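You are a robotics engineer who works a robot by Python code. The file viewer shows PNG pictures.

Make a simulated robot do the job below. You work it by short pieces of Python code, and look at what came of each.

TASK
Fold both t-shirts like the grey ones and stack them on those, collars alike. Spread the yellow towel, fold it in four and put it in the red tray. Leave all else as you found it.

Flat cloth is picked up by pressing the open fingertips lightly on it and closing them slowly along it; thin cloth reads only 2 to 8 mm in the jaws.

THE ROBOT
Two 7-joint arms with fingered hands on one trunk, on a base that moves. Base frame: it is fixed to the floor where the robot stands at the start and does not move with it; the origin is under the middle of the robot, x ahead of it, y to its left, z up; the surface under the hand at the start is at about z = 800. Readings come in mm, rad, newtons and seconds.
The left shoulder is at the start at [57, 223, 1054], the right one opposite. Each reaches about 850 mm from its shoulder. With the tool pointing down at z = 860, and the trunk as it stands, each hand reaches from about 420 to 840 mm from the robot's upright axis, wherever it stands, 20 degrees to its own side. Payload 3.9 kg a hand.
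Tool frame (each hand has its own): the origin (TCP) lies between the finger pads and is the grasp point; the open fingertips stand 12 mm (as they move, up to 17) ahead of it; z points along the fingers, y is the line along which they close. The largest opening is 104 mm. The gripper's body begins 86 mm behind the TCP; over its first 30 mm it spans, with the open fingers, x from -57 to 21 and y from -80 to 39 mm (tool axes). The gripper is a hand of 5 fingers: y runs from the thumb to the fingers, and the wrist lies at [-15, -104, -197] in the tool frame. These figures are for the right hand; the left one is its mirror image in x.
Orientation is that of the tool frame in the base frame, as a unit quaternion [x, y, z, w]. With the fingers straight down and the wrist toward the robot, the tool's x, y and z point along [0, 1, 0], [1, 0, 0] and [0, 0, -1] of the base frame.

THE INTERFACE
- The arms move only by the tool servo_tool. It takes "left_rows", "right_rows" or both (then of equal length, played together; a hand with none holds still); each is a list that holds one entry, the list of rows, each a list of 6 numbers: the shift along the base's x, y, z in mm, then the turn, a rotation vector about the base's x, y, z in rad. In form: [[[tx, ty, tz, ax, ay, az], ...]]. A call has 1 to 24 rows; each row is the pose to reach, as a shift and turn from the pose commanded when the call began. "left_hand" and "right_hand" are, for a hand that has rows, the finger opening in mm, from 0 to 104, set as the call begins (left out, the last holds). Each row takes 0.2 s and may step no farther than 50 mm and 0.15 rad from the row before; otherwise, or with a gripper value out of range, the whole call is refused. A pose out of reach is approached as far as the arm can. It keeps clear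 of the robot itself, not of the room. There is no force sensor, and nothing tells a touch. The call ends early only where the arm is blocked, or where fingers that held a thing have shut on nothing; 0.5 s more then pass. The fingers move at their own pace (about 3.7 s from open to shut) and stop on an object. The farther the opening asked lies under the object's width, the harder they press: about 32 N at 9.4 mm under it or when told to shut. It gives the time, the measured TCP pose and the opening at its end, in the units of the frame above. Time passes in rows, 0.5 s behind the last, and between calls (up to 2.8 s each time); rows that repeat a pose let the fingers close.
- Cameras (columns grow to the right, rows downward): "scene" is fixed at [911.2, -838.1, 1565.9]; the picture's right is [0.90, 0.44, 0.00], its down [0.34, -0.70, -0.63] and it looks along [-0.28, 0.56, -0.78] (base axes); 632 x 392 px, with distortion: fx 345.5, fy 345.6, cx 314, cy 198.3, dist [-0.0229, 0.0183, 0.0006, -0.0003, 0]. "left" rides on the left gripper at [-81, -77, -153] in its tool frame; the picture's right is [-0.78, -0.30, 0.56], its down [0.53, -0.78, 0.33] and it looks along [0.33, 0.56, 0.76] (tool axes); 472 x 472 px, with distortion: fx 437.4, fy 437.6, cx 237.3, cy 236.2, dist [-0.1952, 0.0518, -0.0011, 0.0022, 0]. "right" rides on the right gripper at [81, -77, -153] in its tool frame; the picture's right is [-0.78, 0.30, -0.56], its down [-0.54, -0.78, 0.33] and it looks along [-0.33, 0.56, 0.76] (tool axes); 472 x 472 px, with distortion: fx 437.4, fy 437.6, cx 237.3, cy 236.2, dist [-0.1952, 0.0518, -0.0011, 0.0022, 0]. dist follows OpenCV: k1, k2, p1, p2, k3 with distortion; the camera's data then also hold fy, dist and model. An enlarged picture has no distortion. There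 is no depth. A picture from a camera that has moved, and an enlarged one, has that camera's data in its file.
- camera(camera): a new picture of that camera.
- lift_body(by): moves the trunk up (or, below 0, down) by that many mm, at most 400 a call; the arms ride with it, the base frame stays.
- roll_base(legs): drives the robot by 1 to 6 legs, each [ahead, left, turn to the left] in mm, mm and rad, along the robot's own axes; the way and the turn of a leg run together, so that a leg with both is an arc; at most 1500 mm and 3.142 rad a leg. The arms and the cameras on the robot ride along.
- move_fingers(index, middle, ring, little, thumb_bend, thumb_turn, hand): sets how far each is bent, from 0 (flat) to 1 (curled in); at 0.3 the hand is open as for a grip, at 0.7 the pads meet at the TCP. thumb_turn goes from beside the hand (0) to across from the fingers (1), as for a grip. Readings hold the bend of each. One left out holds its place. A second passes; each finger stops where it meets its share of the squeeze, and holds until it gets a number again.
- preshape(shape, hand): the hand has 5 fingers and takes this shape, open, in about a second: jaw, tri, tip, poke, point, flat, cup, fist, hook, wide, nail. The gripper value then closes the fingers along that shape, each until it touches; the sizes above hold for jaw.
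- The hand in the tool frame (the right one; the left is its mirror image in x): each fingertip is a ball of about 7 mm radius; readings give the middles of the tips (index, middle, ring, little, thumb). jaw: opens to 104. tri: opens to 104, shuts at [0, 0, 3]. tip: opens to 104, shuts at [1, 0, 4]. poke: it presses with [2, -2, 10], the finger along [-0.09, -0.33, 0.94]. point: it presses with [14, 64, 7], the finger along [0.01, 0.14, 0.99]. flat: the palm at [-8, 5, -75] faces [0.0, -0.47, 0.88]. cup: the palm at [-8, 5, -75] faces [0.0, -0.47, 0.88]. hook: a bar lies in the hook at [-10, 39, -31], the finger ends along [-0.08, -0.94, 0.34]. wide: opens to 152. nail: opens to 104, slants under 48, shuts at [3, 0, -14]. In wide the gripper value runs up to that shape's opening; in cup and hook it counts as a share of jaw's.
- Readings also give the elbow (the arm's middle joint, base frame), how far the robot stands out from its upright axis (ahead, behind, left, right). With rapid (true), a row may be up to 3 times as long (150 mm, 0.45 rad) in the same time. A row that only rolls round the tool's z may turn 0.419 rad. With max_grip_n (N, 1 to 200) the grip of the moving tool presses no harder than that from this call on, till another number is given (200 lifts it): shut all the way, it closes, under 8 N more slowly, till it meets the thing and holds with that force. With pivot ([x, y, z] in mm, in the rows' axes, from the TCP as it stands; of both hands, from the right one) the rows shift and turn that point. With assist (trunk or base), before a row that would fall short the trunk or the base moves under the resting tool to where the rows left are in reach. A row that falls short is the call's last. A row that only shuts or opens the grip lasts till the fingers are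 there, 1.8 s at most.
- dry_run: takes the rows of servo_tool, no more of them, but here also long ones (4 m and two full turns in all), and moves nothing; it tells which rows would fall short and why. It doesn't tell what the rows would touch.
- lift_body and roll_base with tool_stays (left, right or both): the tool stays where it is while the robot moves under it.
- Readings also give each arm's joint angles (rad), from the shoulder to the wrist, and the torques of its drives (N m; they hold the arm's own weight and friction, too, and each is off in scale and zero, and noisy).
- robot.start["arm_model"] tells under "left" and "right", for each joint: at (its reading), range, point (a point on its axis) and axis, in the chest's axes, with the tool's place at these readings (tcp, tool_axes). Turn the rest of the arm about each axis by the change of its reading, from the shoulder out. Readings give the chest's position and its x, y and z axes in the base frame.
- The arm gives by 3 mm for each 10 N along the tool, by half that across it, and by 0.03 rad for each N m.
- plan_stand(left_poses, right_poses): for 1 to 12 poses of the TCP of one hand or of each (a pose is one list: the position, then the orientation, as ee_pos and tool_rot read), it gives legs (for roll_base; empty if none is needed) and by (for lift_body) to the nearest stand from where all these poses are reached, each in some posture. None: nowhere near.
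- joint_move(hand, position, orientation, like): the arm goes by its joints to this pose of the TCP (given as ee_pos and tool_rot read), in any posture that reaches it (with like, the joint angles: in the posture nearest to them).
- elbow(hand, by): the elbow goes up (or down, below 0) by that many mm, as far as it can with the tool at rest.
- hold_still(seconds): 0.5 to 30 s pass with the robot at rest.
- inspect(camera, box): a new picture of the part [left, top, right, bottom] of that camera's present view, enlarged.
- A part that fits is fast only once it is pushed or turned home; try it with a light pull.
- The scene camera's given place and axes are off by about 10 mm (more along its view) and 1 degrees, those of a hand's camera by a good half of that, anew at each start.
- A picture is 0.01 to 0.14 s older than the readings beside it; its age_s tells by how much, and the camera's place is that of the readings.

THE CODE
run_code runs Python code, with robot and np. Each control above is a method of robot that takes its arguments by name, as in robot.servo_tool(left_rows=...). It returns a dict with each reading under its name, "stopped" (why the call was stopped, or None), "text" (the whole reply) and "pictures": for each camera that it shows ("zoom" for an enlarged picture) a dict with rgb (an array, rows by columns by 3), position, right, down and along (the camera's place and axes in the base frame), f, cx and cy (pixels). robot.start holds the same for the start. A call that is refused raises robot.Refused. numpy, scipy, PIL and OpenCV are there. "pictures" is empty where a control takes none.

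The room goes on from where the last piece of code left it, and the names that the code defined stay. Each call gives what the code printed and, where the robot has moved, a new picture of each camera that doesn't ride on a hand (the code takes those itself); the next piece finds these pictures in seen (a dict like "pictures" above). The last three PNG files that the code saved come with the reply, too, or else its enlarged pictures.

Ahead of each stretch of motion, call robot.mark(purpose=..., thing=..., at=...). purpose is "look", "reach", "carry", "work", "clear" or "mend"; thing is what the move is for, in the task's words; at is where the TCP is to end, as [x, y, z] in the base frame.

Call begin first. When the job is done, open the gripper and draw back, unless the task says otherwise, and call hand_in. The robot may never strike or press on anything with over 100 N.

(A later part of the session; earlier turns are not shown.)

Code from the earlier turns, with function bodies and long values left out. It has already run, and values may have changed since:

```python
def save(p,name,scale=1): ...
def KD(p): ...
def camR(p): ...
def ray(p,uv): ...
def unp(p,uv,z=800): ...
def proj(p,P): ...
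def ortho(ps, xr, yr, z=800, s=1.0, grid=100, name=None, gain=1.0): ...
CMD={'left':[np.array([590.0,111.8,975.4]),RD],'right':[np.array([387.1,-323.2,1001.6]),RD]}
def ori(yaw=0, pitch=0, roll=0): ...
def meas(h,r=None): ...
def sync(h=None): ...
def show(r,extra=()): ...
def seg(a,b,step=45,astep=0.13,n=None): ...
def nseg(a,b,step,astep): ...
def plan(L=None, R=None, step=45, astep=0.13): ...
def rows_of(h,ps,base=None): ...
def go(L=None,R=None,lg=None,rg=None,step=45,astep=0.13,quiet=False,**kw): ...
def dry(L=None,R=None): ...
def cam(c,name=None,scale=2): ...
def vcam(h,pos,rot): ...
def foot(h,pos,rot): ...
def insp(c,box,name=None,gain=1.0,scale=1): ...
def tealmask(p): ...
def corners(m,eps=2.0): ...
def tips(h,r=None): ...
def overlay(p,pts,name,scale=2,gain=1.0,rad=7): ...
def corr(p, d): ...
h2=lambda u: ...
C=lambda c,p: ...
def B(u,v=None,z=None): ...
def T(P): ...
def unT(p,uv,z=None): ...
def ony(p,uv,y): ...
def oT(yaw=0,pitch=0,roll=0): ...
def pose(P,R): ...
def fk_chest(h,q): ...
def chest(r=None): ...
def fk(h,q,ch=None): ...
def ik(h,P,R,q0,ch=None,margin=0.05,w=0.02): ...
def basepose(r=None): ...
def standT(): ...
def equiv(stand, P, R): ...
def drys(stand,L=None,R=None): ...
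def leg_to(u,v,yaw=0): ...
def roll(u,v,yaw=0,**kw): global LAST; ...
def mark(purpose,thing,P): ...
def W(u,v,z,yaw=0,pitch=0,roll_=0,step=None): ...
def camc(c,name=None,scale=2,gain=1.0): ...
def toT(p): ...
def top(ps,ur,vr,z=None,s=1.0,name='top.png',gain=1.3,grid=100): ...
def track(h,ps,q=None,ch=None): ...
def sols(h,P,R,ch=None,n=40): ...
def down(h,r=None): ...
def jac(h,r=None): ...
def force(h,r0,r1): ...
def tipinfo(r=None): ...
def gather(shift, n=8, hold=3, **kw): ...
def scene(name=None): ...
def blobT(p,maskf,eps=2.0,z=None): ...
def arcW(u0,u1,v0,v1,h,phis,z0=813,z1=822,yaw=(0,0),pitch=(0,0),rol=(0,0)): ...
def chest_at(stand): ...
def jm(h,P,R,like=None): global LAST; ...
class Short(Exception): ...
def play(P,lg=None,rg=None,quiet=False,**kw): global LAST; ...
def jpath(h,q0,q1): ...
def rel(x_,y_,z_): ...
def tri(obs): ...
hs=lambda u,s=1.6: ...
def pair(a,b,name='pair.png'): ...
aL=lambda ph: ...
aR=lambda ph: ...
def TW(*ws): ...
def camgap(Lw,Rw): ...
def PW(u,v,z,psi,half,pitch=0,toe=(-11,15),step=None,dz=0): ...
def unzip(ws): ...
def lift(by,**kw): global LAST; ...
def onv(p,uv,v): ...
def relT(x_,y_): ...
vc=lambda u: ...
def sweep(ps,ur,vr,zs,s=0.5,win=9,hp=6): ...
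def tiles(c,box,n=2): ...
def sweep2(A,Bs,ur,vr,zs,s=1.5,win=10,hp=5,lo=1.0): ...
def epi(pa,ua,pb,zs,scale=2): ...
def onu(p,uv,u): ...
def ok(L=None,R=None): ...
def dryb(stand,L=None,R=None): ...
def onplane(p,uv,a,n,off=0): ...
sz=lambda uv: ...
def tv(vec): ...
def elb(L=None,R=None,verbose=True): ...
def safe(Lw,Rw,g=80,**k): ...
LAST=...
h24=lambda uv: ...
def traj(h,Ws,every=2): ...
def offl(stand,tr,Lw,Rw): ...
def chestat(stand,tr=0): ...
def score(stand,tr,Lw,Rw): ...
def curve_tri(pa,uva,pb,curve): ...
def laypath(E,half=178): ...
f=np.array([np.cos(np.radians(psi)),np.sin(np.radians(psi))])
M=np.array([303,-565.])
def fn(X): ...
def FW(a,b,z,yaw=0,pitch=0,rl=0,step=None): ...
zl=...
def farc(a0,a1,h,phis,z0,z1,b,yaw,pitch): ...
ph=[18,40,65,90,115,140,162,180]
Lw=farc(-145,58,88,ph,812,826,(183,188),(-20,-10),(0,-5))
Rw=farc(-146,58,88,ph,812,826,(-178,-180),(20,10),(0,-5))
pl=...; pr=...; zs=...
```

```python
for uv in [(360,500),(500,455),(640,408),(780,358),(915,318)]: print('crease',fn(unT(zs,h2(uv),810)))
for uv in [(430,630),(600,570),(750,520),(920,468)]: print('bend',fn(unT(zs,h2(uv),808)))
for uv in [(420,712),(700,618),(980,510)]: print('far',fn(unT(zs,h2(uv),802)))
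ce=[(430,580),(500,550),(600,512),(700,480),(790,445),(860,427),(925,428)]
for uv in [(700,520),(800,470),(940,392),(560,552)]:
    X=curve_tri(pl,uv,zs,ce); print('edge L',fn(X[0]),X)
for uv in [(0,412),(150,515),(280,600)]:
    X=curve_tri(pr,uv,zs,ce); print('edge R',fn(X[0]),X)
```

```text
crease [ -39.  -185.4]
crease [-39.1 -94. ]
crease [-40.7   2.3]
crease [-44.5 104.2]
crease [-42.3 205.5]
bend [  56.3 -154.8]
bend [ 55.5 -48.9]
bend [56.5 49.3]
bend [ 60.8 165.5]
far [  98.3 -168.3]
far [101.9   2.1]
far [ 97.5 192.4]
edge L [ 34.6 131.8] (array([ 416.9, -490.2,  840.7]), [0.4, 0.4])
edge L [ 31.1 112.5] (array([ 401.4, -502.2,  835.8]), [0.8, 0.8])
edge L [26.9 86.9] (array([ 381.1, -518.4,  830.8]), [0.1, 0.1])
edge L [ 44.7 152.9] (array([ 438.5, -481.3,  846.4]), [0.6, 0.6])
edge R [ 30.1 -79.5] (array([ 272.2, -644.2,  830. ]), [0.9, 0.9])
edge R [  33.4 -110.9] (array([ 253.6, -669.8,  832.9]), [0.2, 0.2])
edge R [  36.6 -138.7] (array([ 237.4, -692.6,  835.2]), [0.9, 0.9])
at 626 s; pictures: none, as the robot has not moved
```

```python
Lw=[FW(52,188,824,-10,-5)]; Rw=[FW(52,-180,824,10,-5)]
P=plan(Lw,Rw,step=1.0); print(len(P['left']))
P={h:P[h]+[P[h][-1]]*max(0,8-len(P[h])) for h in P}
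play(P,lg=48,rg=48); tipinfo()
pl=camc('left','pl.png',gain=1.3); pr=camc('right','pr.png',gain=1.3)
zs=C('scene',insp('scene',[110,170,430,391],'zs.png',1.3,2))
```

```text
7
t=629.2 stopped=None
 left pos [852.3, -486.5, 823.9] gap 49.3  elbow [645.0, -155.0, 1064.0] err [ 0.4  0.1 -0.1]
 right pos [590.2, -745.9, 823.4] gap 47.9  elbow [234.0, -697.0, 1161.0] err [ 0.1 -0.7 -0.6]
 base [205.8, -256.0, -0.765] chest [189.9, -239.2, 1234.6] trunk [-348.0, 43.0]
left tcp [ 467.9 -459.9  823.9] tips z [810.6 811.3 814.1 825.3 816.7] bend [0.51, 0.51, 0.52, 0.51, 0.51, 1.0] gap 49.3 tq [16.51, 3.27, 4.72, 3.33, -0.11, 0.78, 0.0]
right tcp [ 221.4 -734.2  823.4] tips z [810.2 809.4 814.  826.3 816.2] bend [0.51, 0.51, 0.52, 0.52, 0.52, 1.0] gap 47.9 tq [18.35, -1.63, 5.06, -1.2, -0.23, 0.28, -0.08]
at 629 s; pictures: scene, pl.png, pr.png, zs.png
```

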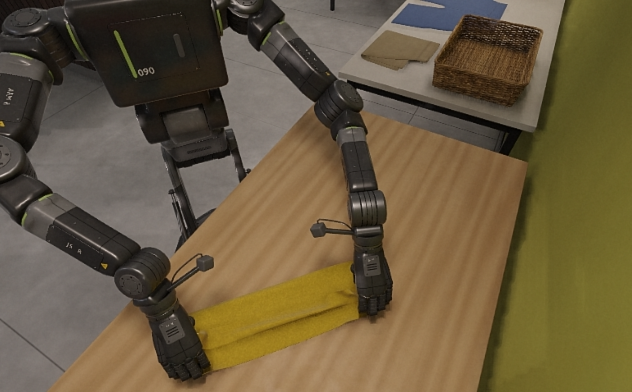

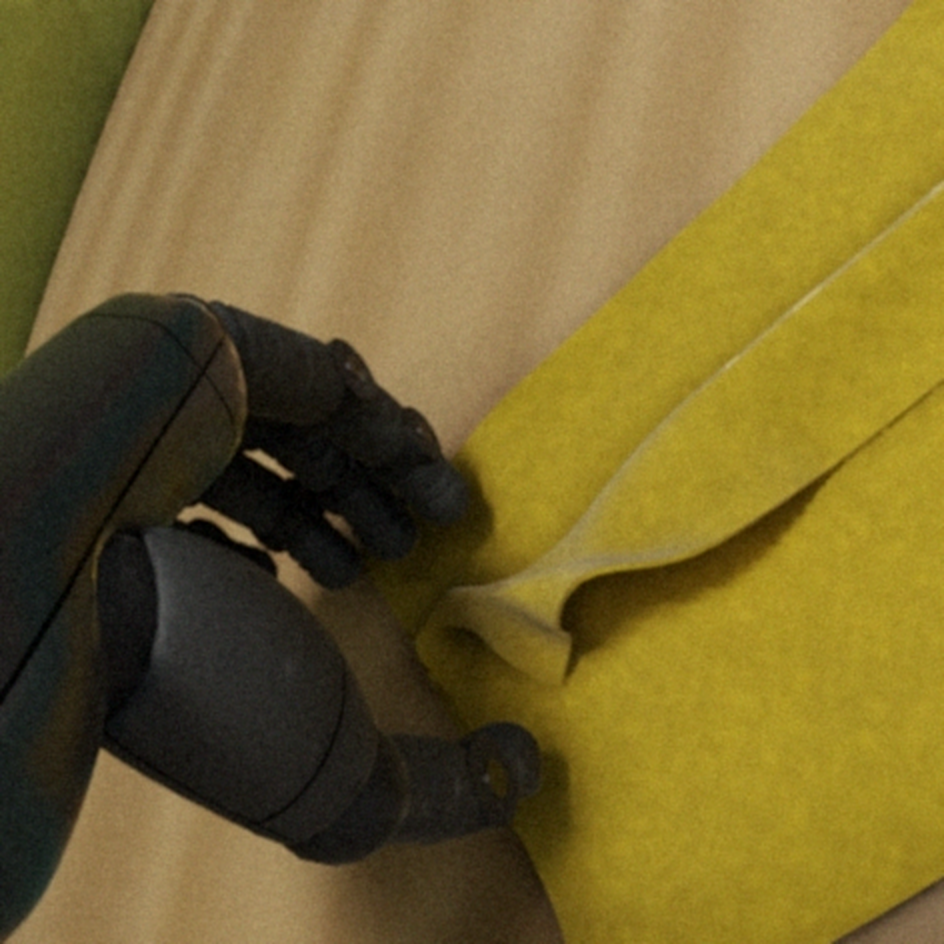

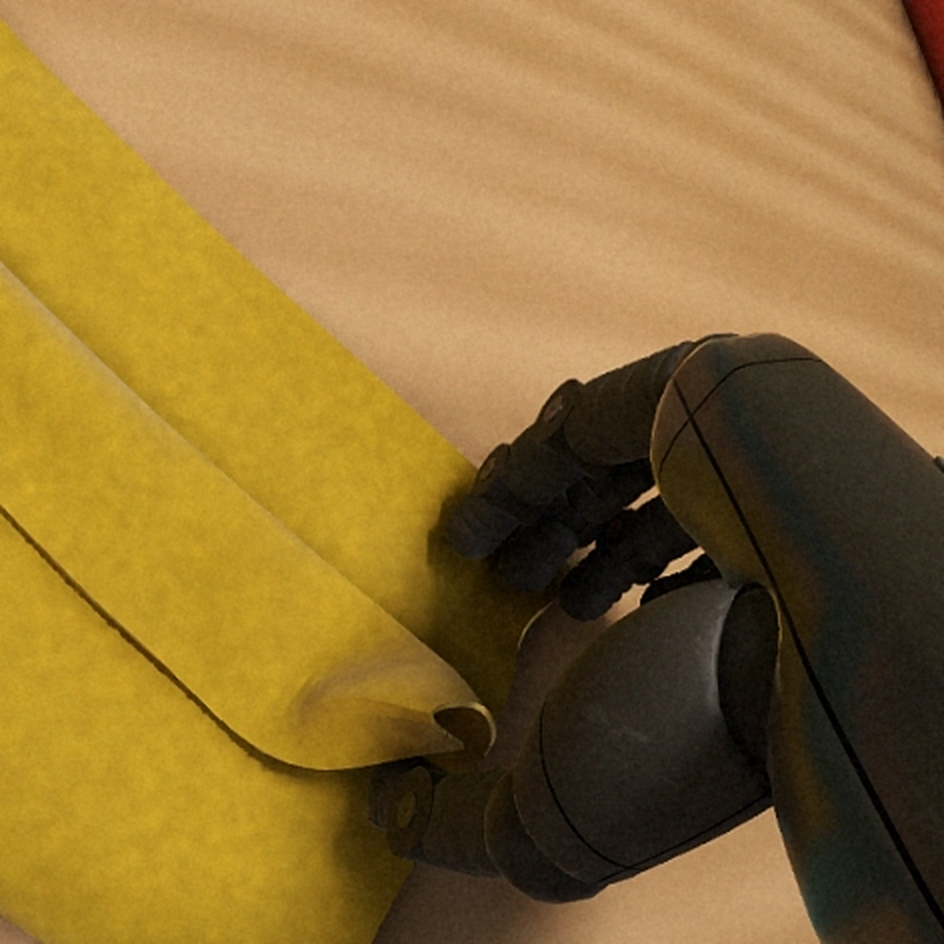

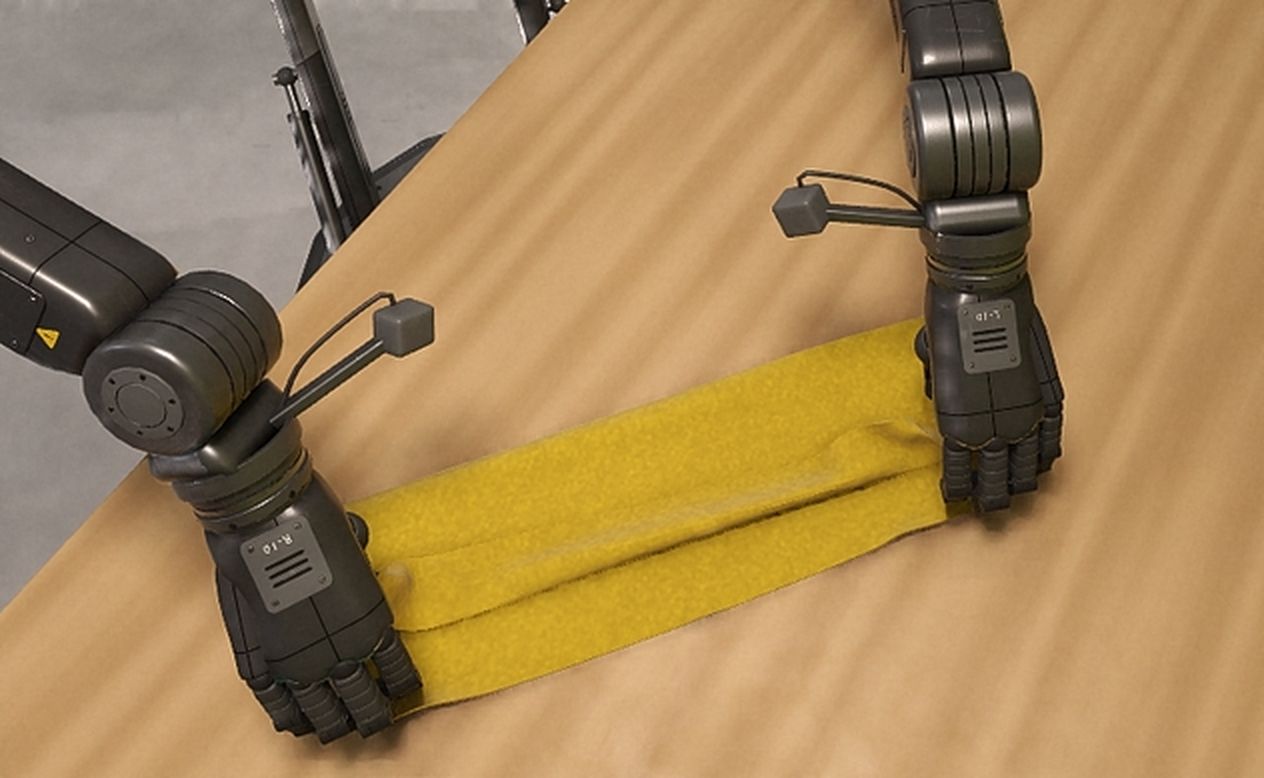

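```python
zl=C('left',insp('left',[190,220,430,400],'zl.png',1.4,2)); zr=C('right',insp('right',[90,280,280,440],'zr.png',1.6,2))
zs2=C('scene',insp('scene',[300,260,380,320],'zs2.png',1.3,2))
for nm,p_,uvs in (('L',pl,[(940,382),(830,470),(700,550),(590,578),(562,615),(568,680),(480,635),(420,640),(450,592)]),('R',pr,[(0,510),(150,660),(260,755),(330,770),(462,745),(435,712),(495,735)])):
    for uv in uvs: print(nm,uv,[tuple(fn(unT(p_,h2(uv),z))) for z in (808,818,828)])
print(fn(T(tips('left',LAST)[4])),fn(T(tips('right',LAST)[4])))
```

```text
L (940, 382) [(np.float64(28.5), np.float64(81.6)), (np.float64(25.2), np.float64(83.7)), (np.float64(21.9), np.float64(85.8))]
L (830, 470) [(np.float64(29.9), np.float64(108.8)), (np.float64(26.5), np.float64(109.3)), (np.float64(23.2), np.float64(109.8))]
L (700, 550) [(np.float64(35.0), np.float64(138.9)), (np.float64(31.3), np.float64(137.7)), (np.float64(27.7), np.float64(136.5))]
L (590, 578) [(np.float64(46.3), np.float64(161.4)), (np.float64(42.0), np.float64(158.9)), (np.float64(37.7), np.float64(156.3))]
L (562, 615) [(np.float64(44.0), np.float64(171.4)), (np.float64(39.8), np.float64(168.2)), (np.float64(35.6), np.float64(165.1))]
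L (568, 680) [(np.float64(31.5), np.float64(178.3)), (np.float64(28.1), np.float64(174.8)), (np.float64(24.6), np.float64(171.3))]
L (480, 635) [(np.float64(53.2), np.float64(190.5)), (np.float64(48.5), np.float64(186.3)), (np.float64(43.8), np.float64(182.0))]
L (420, 640) [(np.float64(62.5), np.float64(204.6)), (np.float64(57.2), np.float64(199.6)), (np.float64(52.0), np.float64(194.5))]
L (450, 592) [(np.float64(66.9), np.float64(191.5)), (np.float64(61.4), np.float64(187.2)), (np.float64(55.8), np.float64(182.9))]
R (0, 510) [(np.float64(15.0), np.float64(-88.7)), (np.float64(12.9), np.float64(-90.0)), (np.float64(10.8), np.float64(-91.2))]
R (150, 660) [(np.float64(11.8), np.float64(-130.5)), (np.float64(9.8), np.float64(-129.4)), (np.float64(7.8), np.float64(-128.3))]
R (260, 755) [(np.float64(10.6), np.float64(-160.7)), (np.float64(8.7), np.float64(-157.9)), (np.float64(6.8), np.float64(-155.1))]
R (330, 770) [(np.float64(17.2), np.float64(-175.4)), (np.float64(14.9), np.float64(-171.8)), (np.float64(12.7), np.float64(-168.2))]
R (462, 745) [(np.float64(40.7), np.float64(-199.6)), (np.float64(37.2), np.float64(-194.7)), (np.float64(33.6), np.float64(-189.8))]
R (435, 712) [(np.float64(42.8), np.float64(-189.4)), (np.float64(39.2), np.float64(-185.0)), (np.float64(35.5), np.float64(-180.6))]
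R (495, 735) [(np.float64(48.0), np.float64(-206.0)), (np.float64(44.0), np.float64(-200.7)), (np.float64(40.0), np.float64(-195.4))]
[ 21.  193.9] [  19.8 -186.5]
at 629 s; pictures: zl.png, zr.png, zs2.png
```

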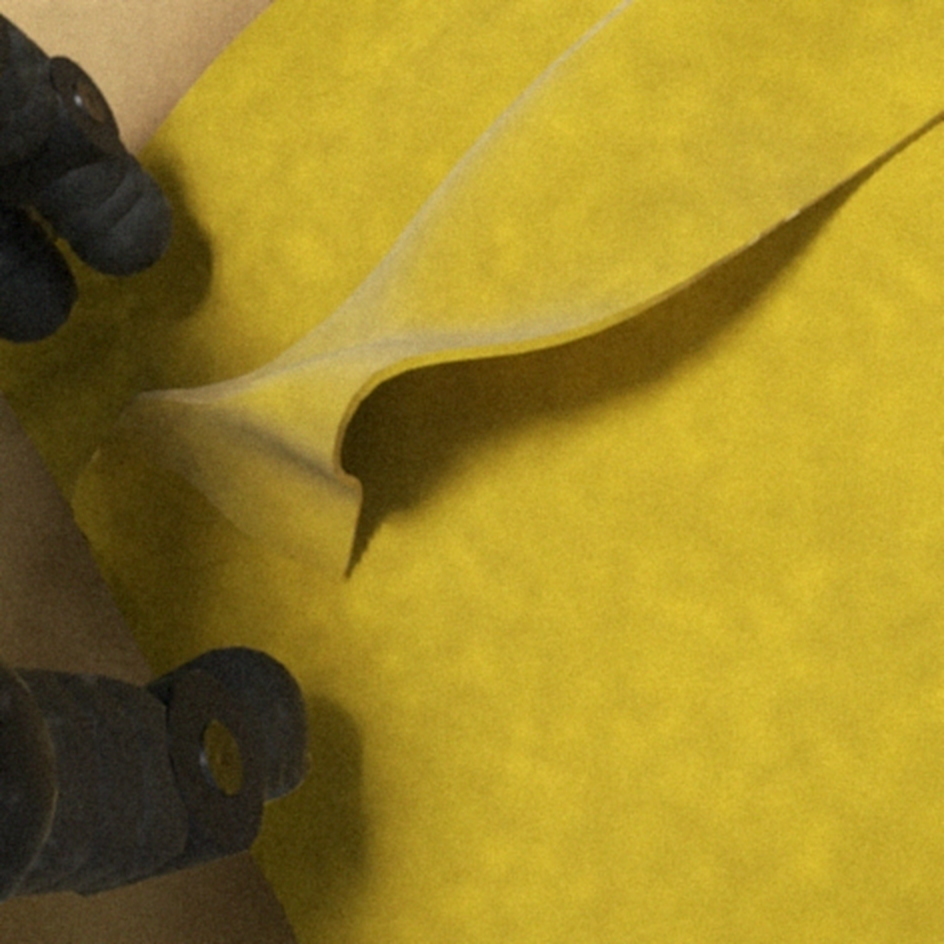

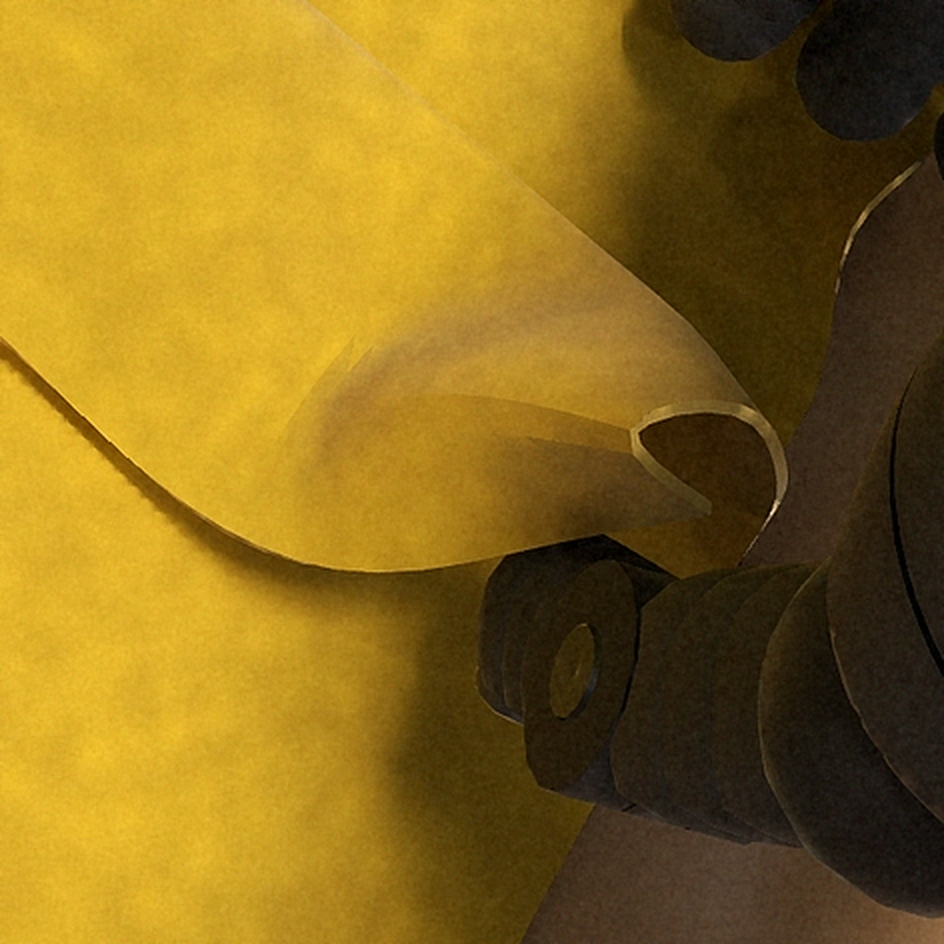

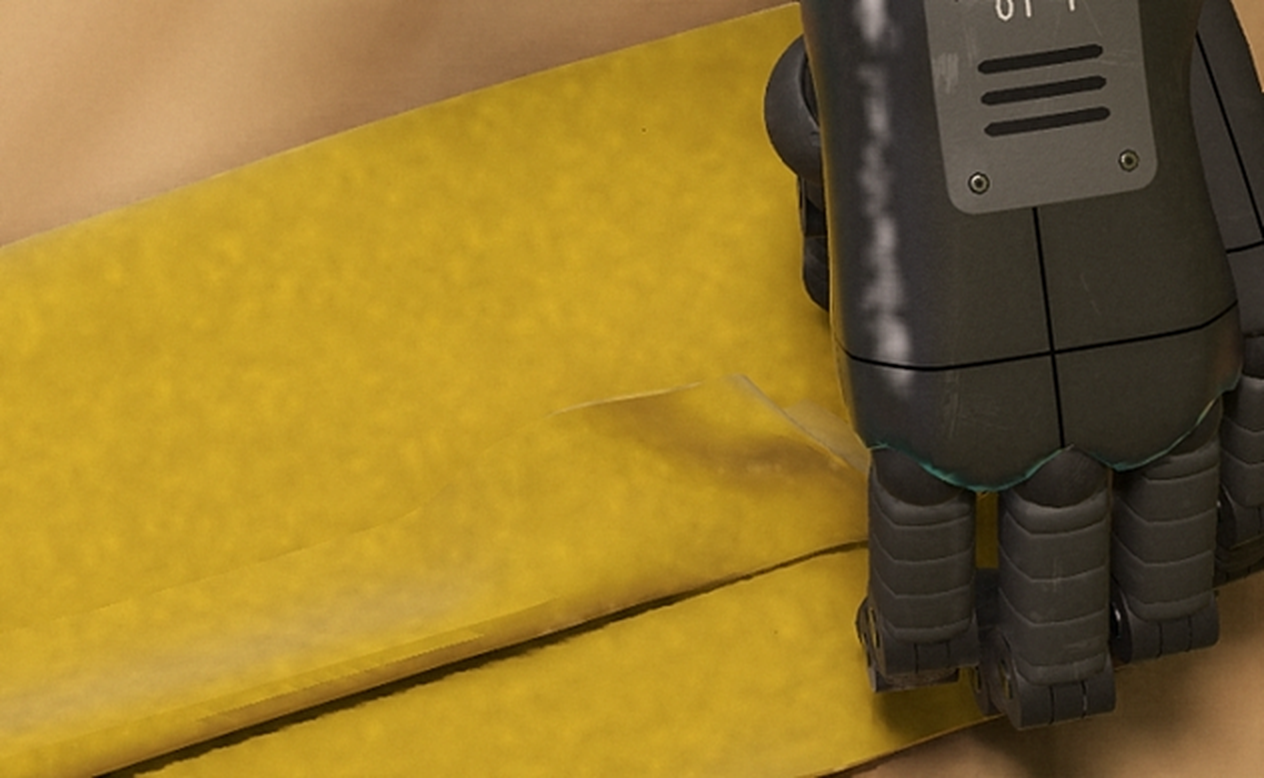

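```python
ce=[(552,414),(640,397),(735,375),(790,420),(860,468)]
for uv in [(600,328),(520,348),(420,362),(375,382),(345,425)]:
    X=curve_tri(zl,uv,zs2,ce); print(uv,fn(X[0]),X)
for uv in [(600,630),(750,575),(860,542)]: print('fold foot',fn(unT(zs2,h2(uv),807)))
for uv in [(420,130),(560,230),(690,325)]: print('R fold top',fn(unT(zr,h2(uv),814)))
```

```text
(600, 328) [ 28.8 137.5] (array([ 416.4, -482.1,  824.5]), [0.0, 0.0])
(520, 348) [ 31.2 144.2] (array([ 422.7, -478.7,  827.9]), [0.2, 0.2])
(420, 362) [ 34.5 152.1] (array([ 430.4, -475.1,  833.5]), [0.1, 0.1])
(375, 382) [ 35.5 156.6] (array([ 434.2, -472.4,  834.7]), [0.2, 0.2])
(345, 425) [ 35.2 163. ] (array([ 438.2, -467.4,  832.2]), [0.3, 0.3])
fold foot [ 61.6 129.9]
fold foot [ 61.  158.8]
fold foot [ 61.9 179.8]
R fold top [  48.5 -152.2]
R fold top [  50.1 -169.1]
R fold top [  51.5 -185.7]
at 629 s; pictures: none, as the robot has not moved
```

```python
mark('mend','yellow towel: turn the curled edge forward',(*(M+90*f),824))
Lw=[FW(50,149,823,-10,-5)]
if safe(Lw,[tuple(CMD['right'])]):
    go(L=Lw,step=20,quiet=True)
    pa=camc('left','pa.png',gain=1.3)
    Lp=[FW(50+7*t,149+3*t,823+10*t**1.5,-10,-5) for t in np.linspace(0.12,1,8)]
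    Rp=[FW(52+2*t,-180+7*min(1,1.5*t),824+11*t**1.5,10,-5) for t in np.linspace(0.12,1,8)]
    play({'left':Lp+Lp[-1:]*3,'right':Rp+Rp[-1:]*3},lg=0,rg=0); tipinfo()
    pl=camc('left','pl.png',gain=1.3); pr=camc('right','pr.png',gain=1.3)
```

```text
t=632.9 stopped=None
 left pos [830.1, -515.9, 833.4] gap 0.0  elbow [641.0, -172.0, 1064.0] err [ 0.3 -0.4  0.4]
 right pos [596.2, -742.1, 835.0] gap 0.0  elbow [237.0, -696.0, 1166.0] err [-0.3 -0.4  0. ]
 base [205.8, -256.0, -0.765] chest [189.8, -239.3, 1234.6] trunk [-348.0, 43.0]
left tcp [ 447.4 -490.6  833.4] tips z [820.5 821.4 827.1 837.4 821.7] bend [0.67, 0.7, 0.72, 0.72, 0.7, 1.0] gap 0.0 tq [17.2, 3.23, 5.23, 3.24, -0.16, 0.74, 0.04]
right tcp [ 227.1 -730.1  835. ] tips z [823.4 823.7 827.1 840.1 826. ] bend [0.7, 0.71, 0.72, 0.72, 0.7, 1.0] gap 0.0 tq [18.68, -1.36, 4.95, -1.27, -0.27, 0.27, -0.05]
at 634 s; pictures: scene, pa.png, pl.png, pr.png
```

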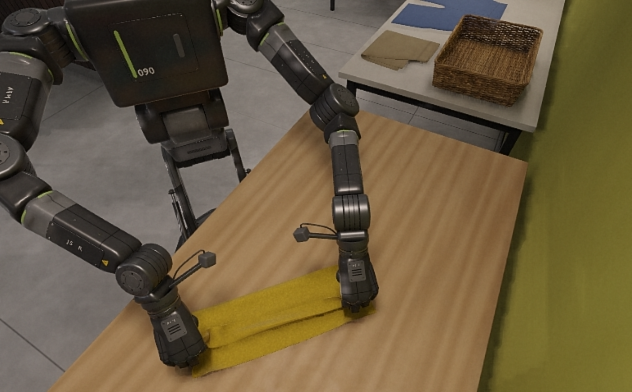

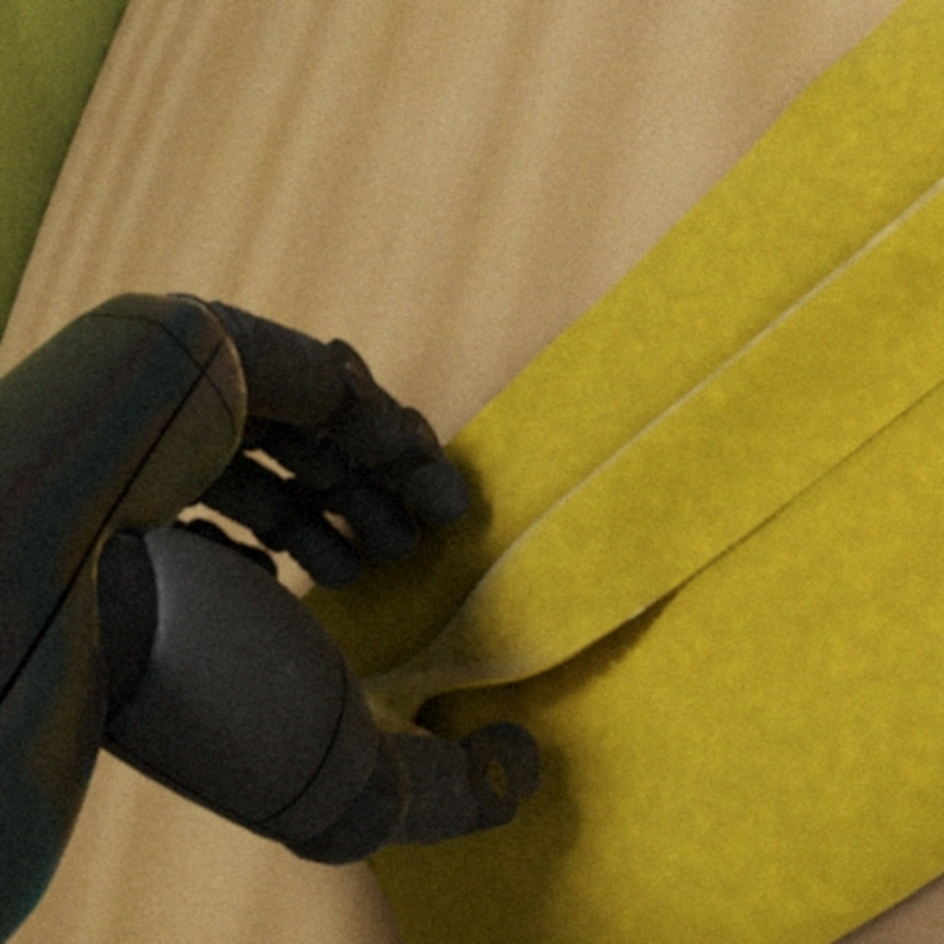

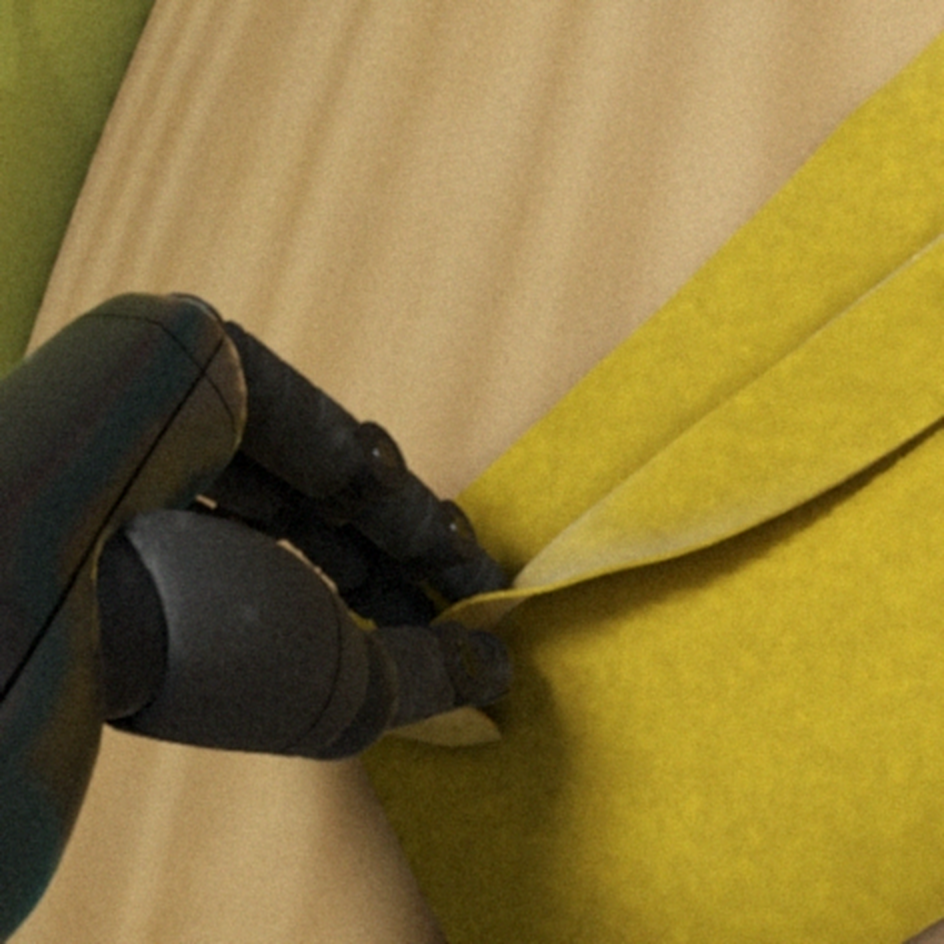

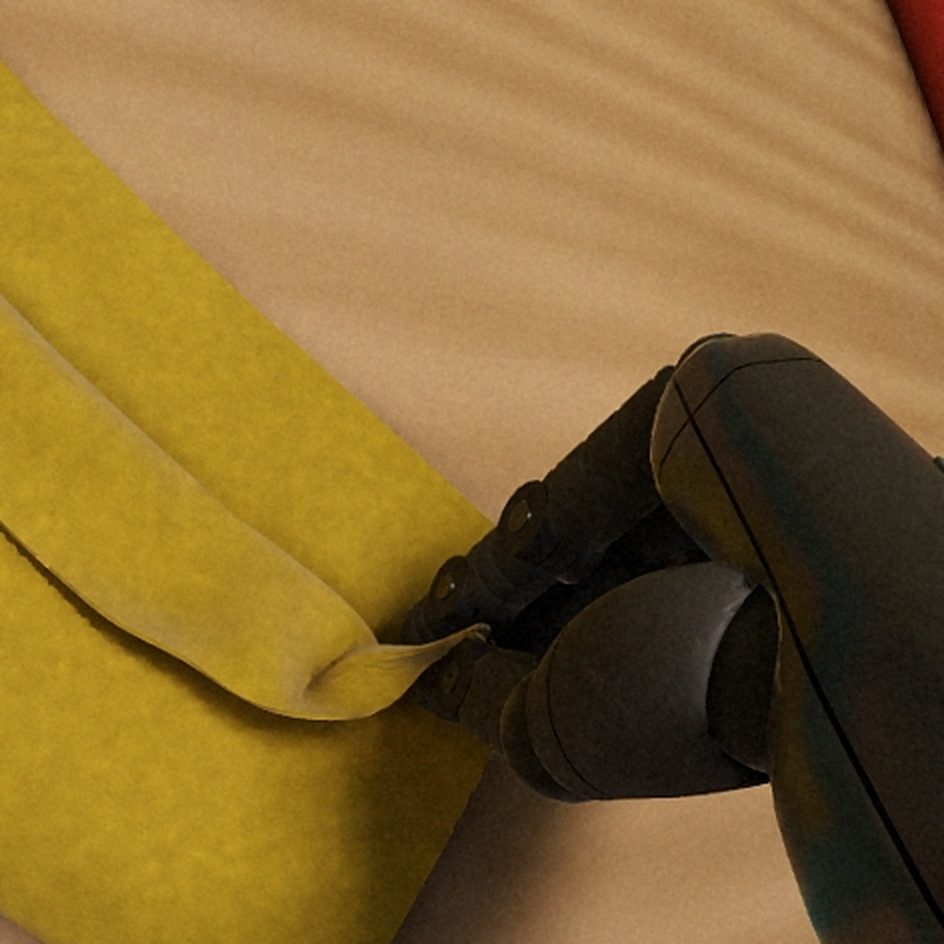

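```python
Lw=[FW(72,155,840,-10,-7),FW(88,157,826,-10,-8)]; Rw=[FW(72,-183,842,10,-7),FW(88,-187,826,10,-8)]
if safe(Lw,Rw):
    go(L=Lw,R=Rw,step=9); tipinfo()
    pl=camc('left','pl.png',gain=1.3); pr=camc('right','pr.png',gain=1.3)
    zs=C('scene',insp('scene',[150,230,410,391],'zs.png',1.3,2))
```

```text
t=635.5 stopped=None
 left pos [854.6, -534.4, 826.1] gap 0.0  elbow [634.0, -228.0, 1086.0] err [-0.5 -0.4  0.1]
 right pos [610.5, -776.0, 826.1] gap 0.0  elbow [263.0, -671.0, 1148.0] err [ 0.1 -0.2  0.1]
 base [205.8, -256.0, -0.765] chest [189.9, -239.5, 1234.6] trunk [-348.0, 43.0]
left tcp [ 472.9 -507.6  826.1] tips z [814.3 814.  820.1 830.3 816.6] bend [0.7, 0.7, 0.72, 0.72, 0.7, 1.0] gap 0.0 tq [18.58, 2.9, 3.35, 3.5, -0.25, 0.8, 0.0]
right tcp [ 243.4 -763.1  826.1] tips z [814.4 814.8 818.1 830.8 817.3] bend [0.7, 0.71, 0.72, 0.72, 0.7, 1.0] gap 0.0 tq [19.32, -1.28, 3.59, -1.66, -0.29, 0.36, -0.05]
at 636 s; pictures: scene, pl.png, pr.png, zs.png
```

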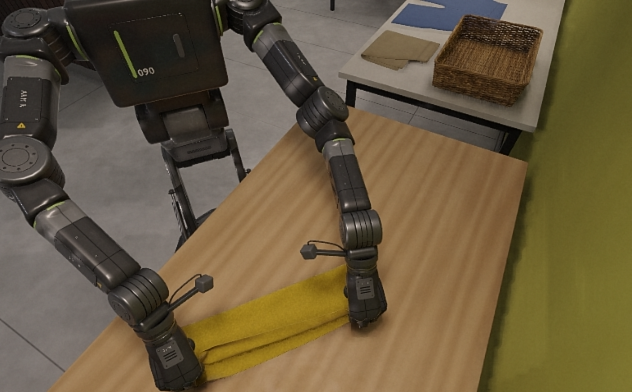

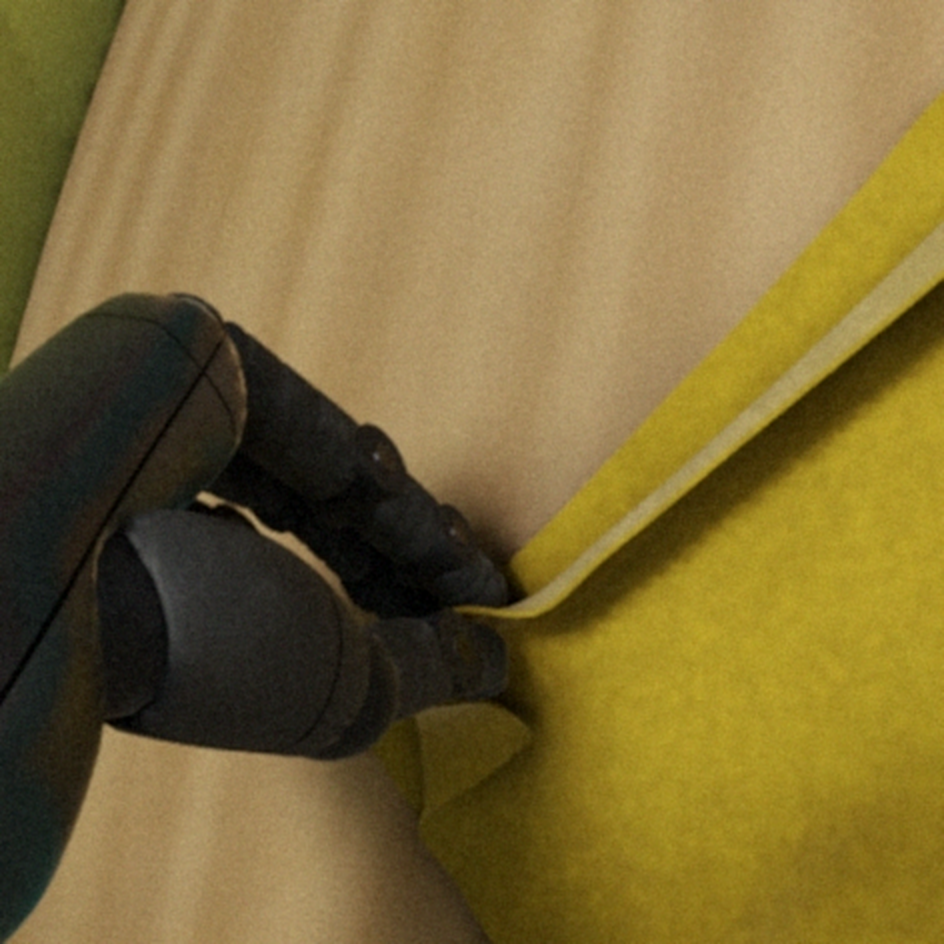

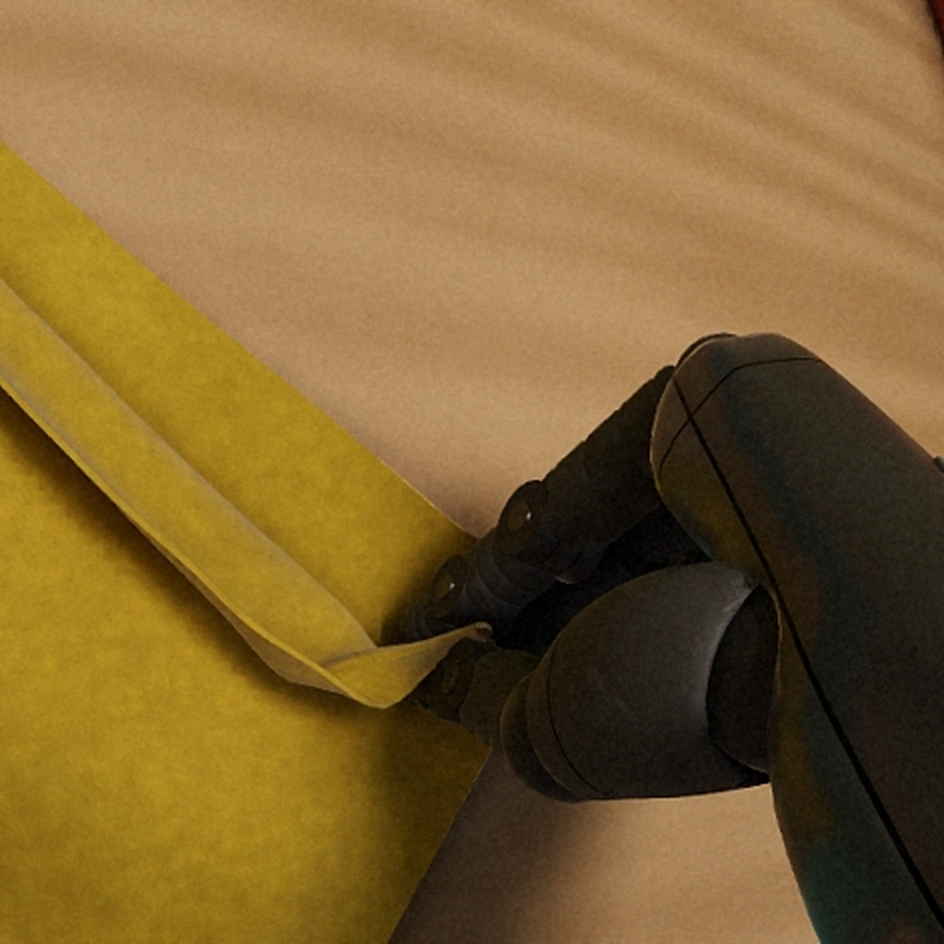

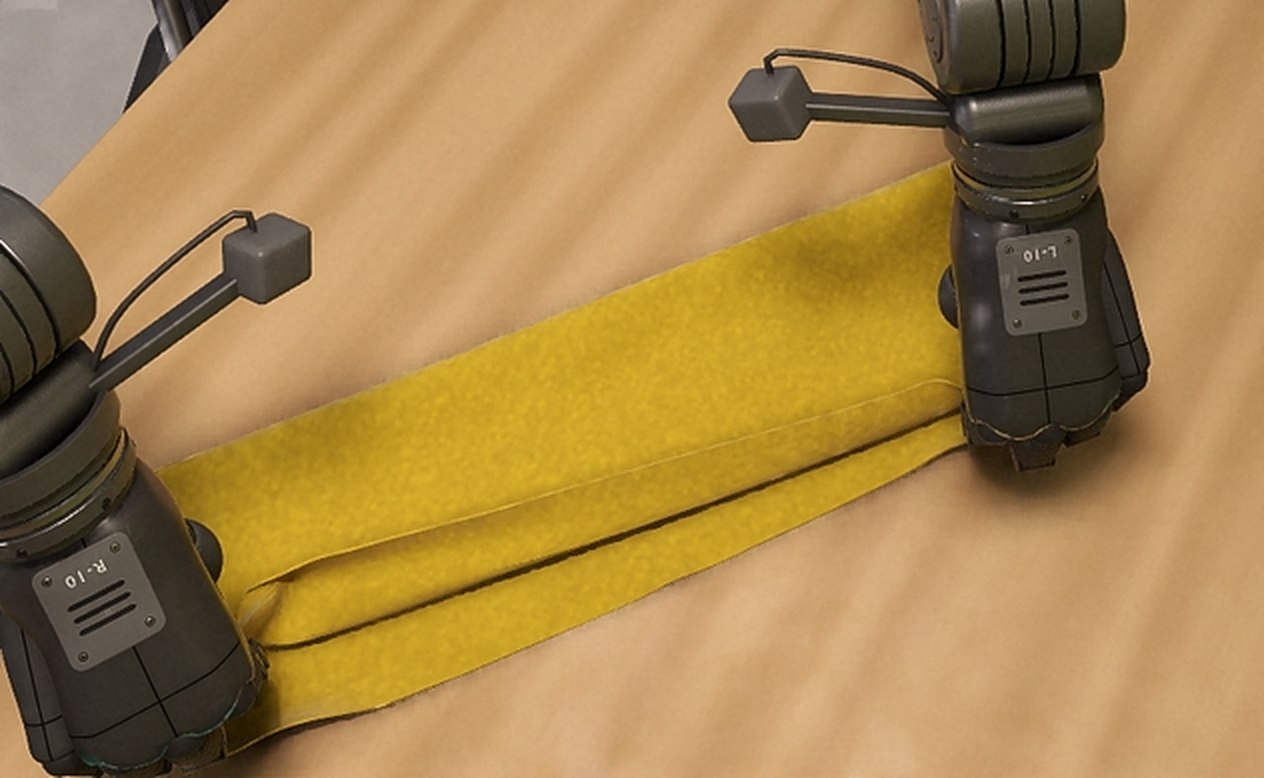

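```python
def rep(p_,name,uvs,z):
    print(name,[tuple(float(x) for x in fn(unT(p_,h2(uv),z))) for uv in uvs])
rep(zs,'crease',[(170,462),(350,394),(600,300),(800,220),(945,163)],808)
rep(zs,'bend',[(290,645),(450,595),(650,525),(850,452),(955,412)],808)
rep(zs,'far',[(240,752),(400,700),(650,595),(850,500),(960,447)],802)
ce=[(250,590),(290,568),(400,538),(500,510),(700,448),(850,402),(930,380),(960,385)]
for uv in [(550,610),(700,480),(800,395),(940,280)]:
    X=curve_tri(pl,uv,zs,ce); print('edge L',fn(X[0]),X[0][2],X[1])
for uv in [(0,385),(150,540),(280,652),(380,707)]:
    X=curve_tri(pr,uv,zs,ce); print('edge R',fn(X[0]),X[0][2],X[1])
zl=C('left',insp('left',[150,260,330,440],'zl.png',1.6,2)); zr=C('right',insp('right',[110,250,270,410],'zr.png',1.7,2))
```

```text
crease [(-14.5, -207.1), (-19.0, -123.1), (-25.4, 0.9), (-33.4, 107.6), (-38.9, 189.3)]
bend [(83.1, -165.8), (85.8, -96.5), (86.1, -5.4), (85.2, 90.8), (83.9, 143.7)]
far [(116.2, -192.8), (118.6, -125.8), (113.1, -13.6), (103.7, 84.0), (98.0, 140.8)]
edge L [ 74.3 135. ] 830.2 [0.1, 0.1]
edge L [72.6 95.6] 834.0 [0.5, 0.5]
edge L [71.9 74.3] 835.0 [1.3, 1.3]
edge L [70.2 42.8] 834.2 [0.9, 0.9]
edge R [ 64.3 -81.8] 830.1 [0.4, 0.4]
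edge R [  61.5 -122. ] 829.9 [1.0, 1.0]
edge R [  60.5 -152.7] 832.5 [0.4, 0.4]
edge R [  64.2 -174.4] 834.8 [0.9, 0.9]
at 636 s; pictures: zl.png, zr.png
```

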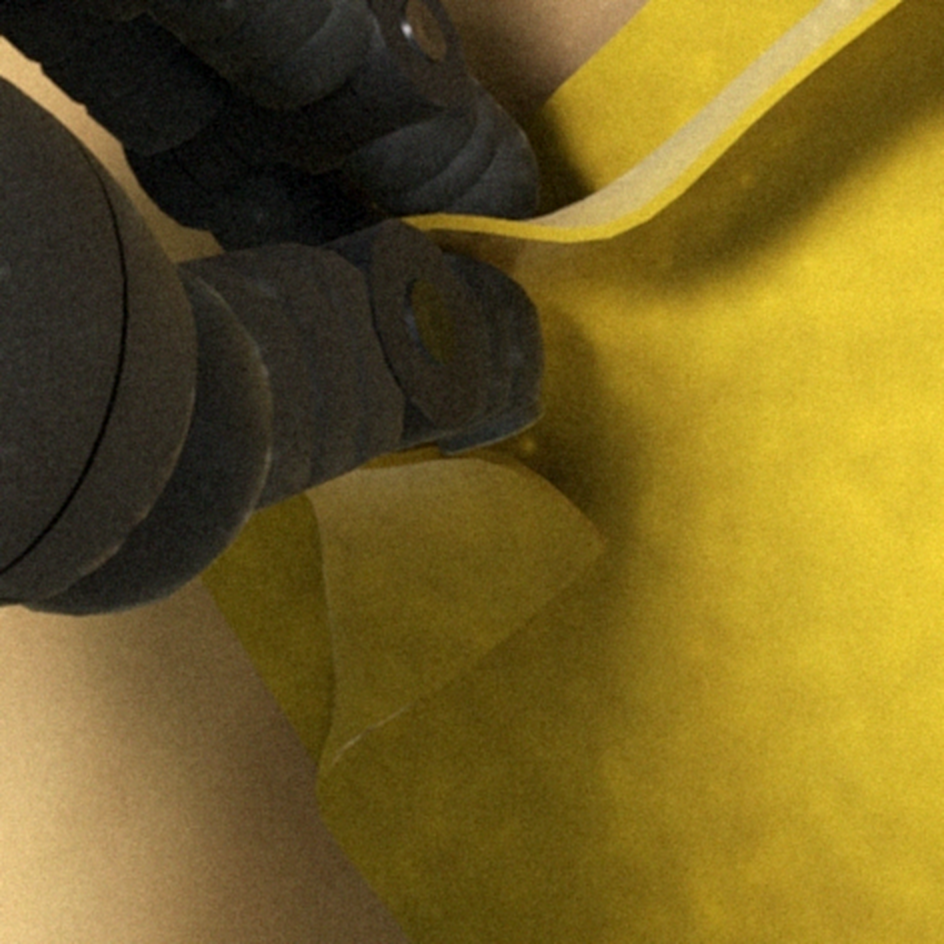

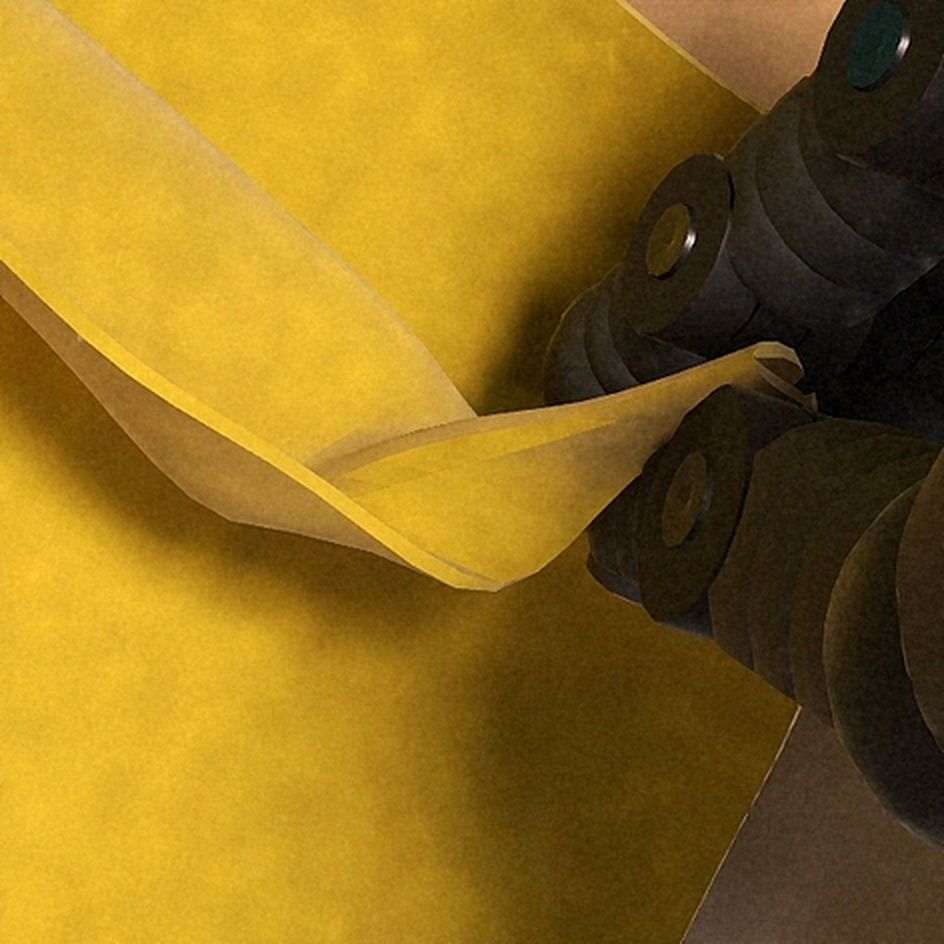

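```python
Lw=[FW(112,157,826,-12,0,step=5),FW(123,135,825,-18,8,step=12),FW(127,40,825,-25,10,step=20)]
if safe(Lw,[tuple(CMD['right'])]*3):
    go(L=Lw,lg=28); tipinfo()
    pl=camc('left','pl.png',gain=1.3); pr=camc('right','pr.png',gain=1.3)
    zs=C('scene',insp('scene',[150,230,410,391],'zs.png',1.3,2))
```

```text
t=639.1 stopped=None
 left pos [799.4, -644.8, 825.1] gap 30.2  elbow [602.0, -261.0, 1064.0] err [ 0.1 -0.8  0.1]
 right pos [610.4, -776.5, 825.7] gap 0.0  elbow [264.0, -671.0, 1148.0] err [ 0.  -0.7 -0.3]
 base [205.8, -256.0, -0.765] chest [189.7, -239.9, 1234.6] trunk [-348.0, 43.0]
left tcp [ 424.3 -621.1  825.1] tips z [818.9 817.4 821.9 834.5 811.7] bend [0.59, 0.59, 0.59, 0.59, 0.58, 1.0] gap 30.2 tq [18.67, 0.86, 3.32, 4.16, 0.18, 0.91, -0.03]
right tcp [ 243.3 -763.6  825.7] tips z [814.  814.4 817.7 830.4 816.9] bend [0.7, 0.71, 0.72, 0.72, 0.7, 1.0] gap 0.0 tq [19.53, -1.09, 3.82, -1.48, -0.14, 0.35, -0.05]
at 639 s; pictures: scene, pl.png, pr.png, zs.png
```

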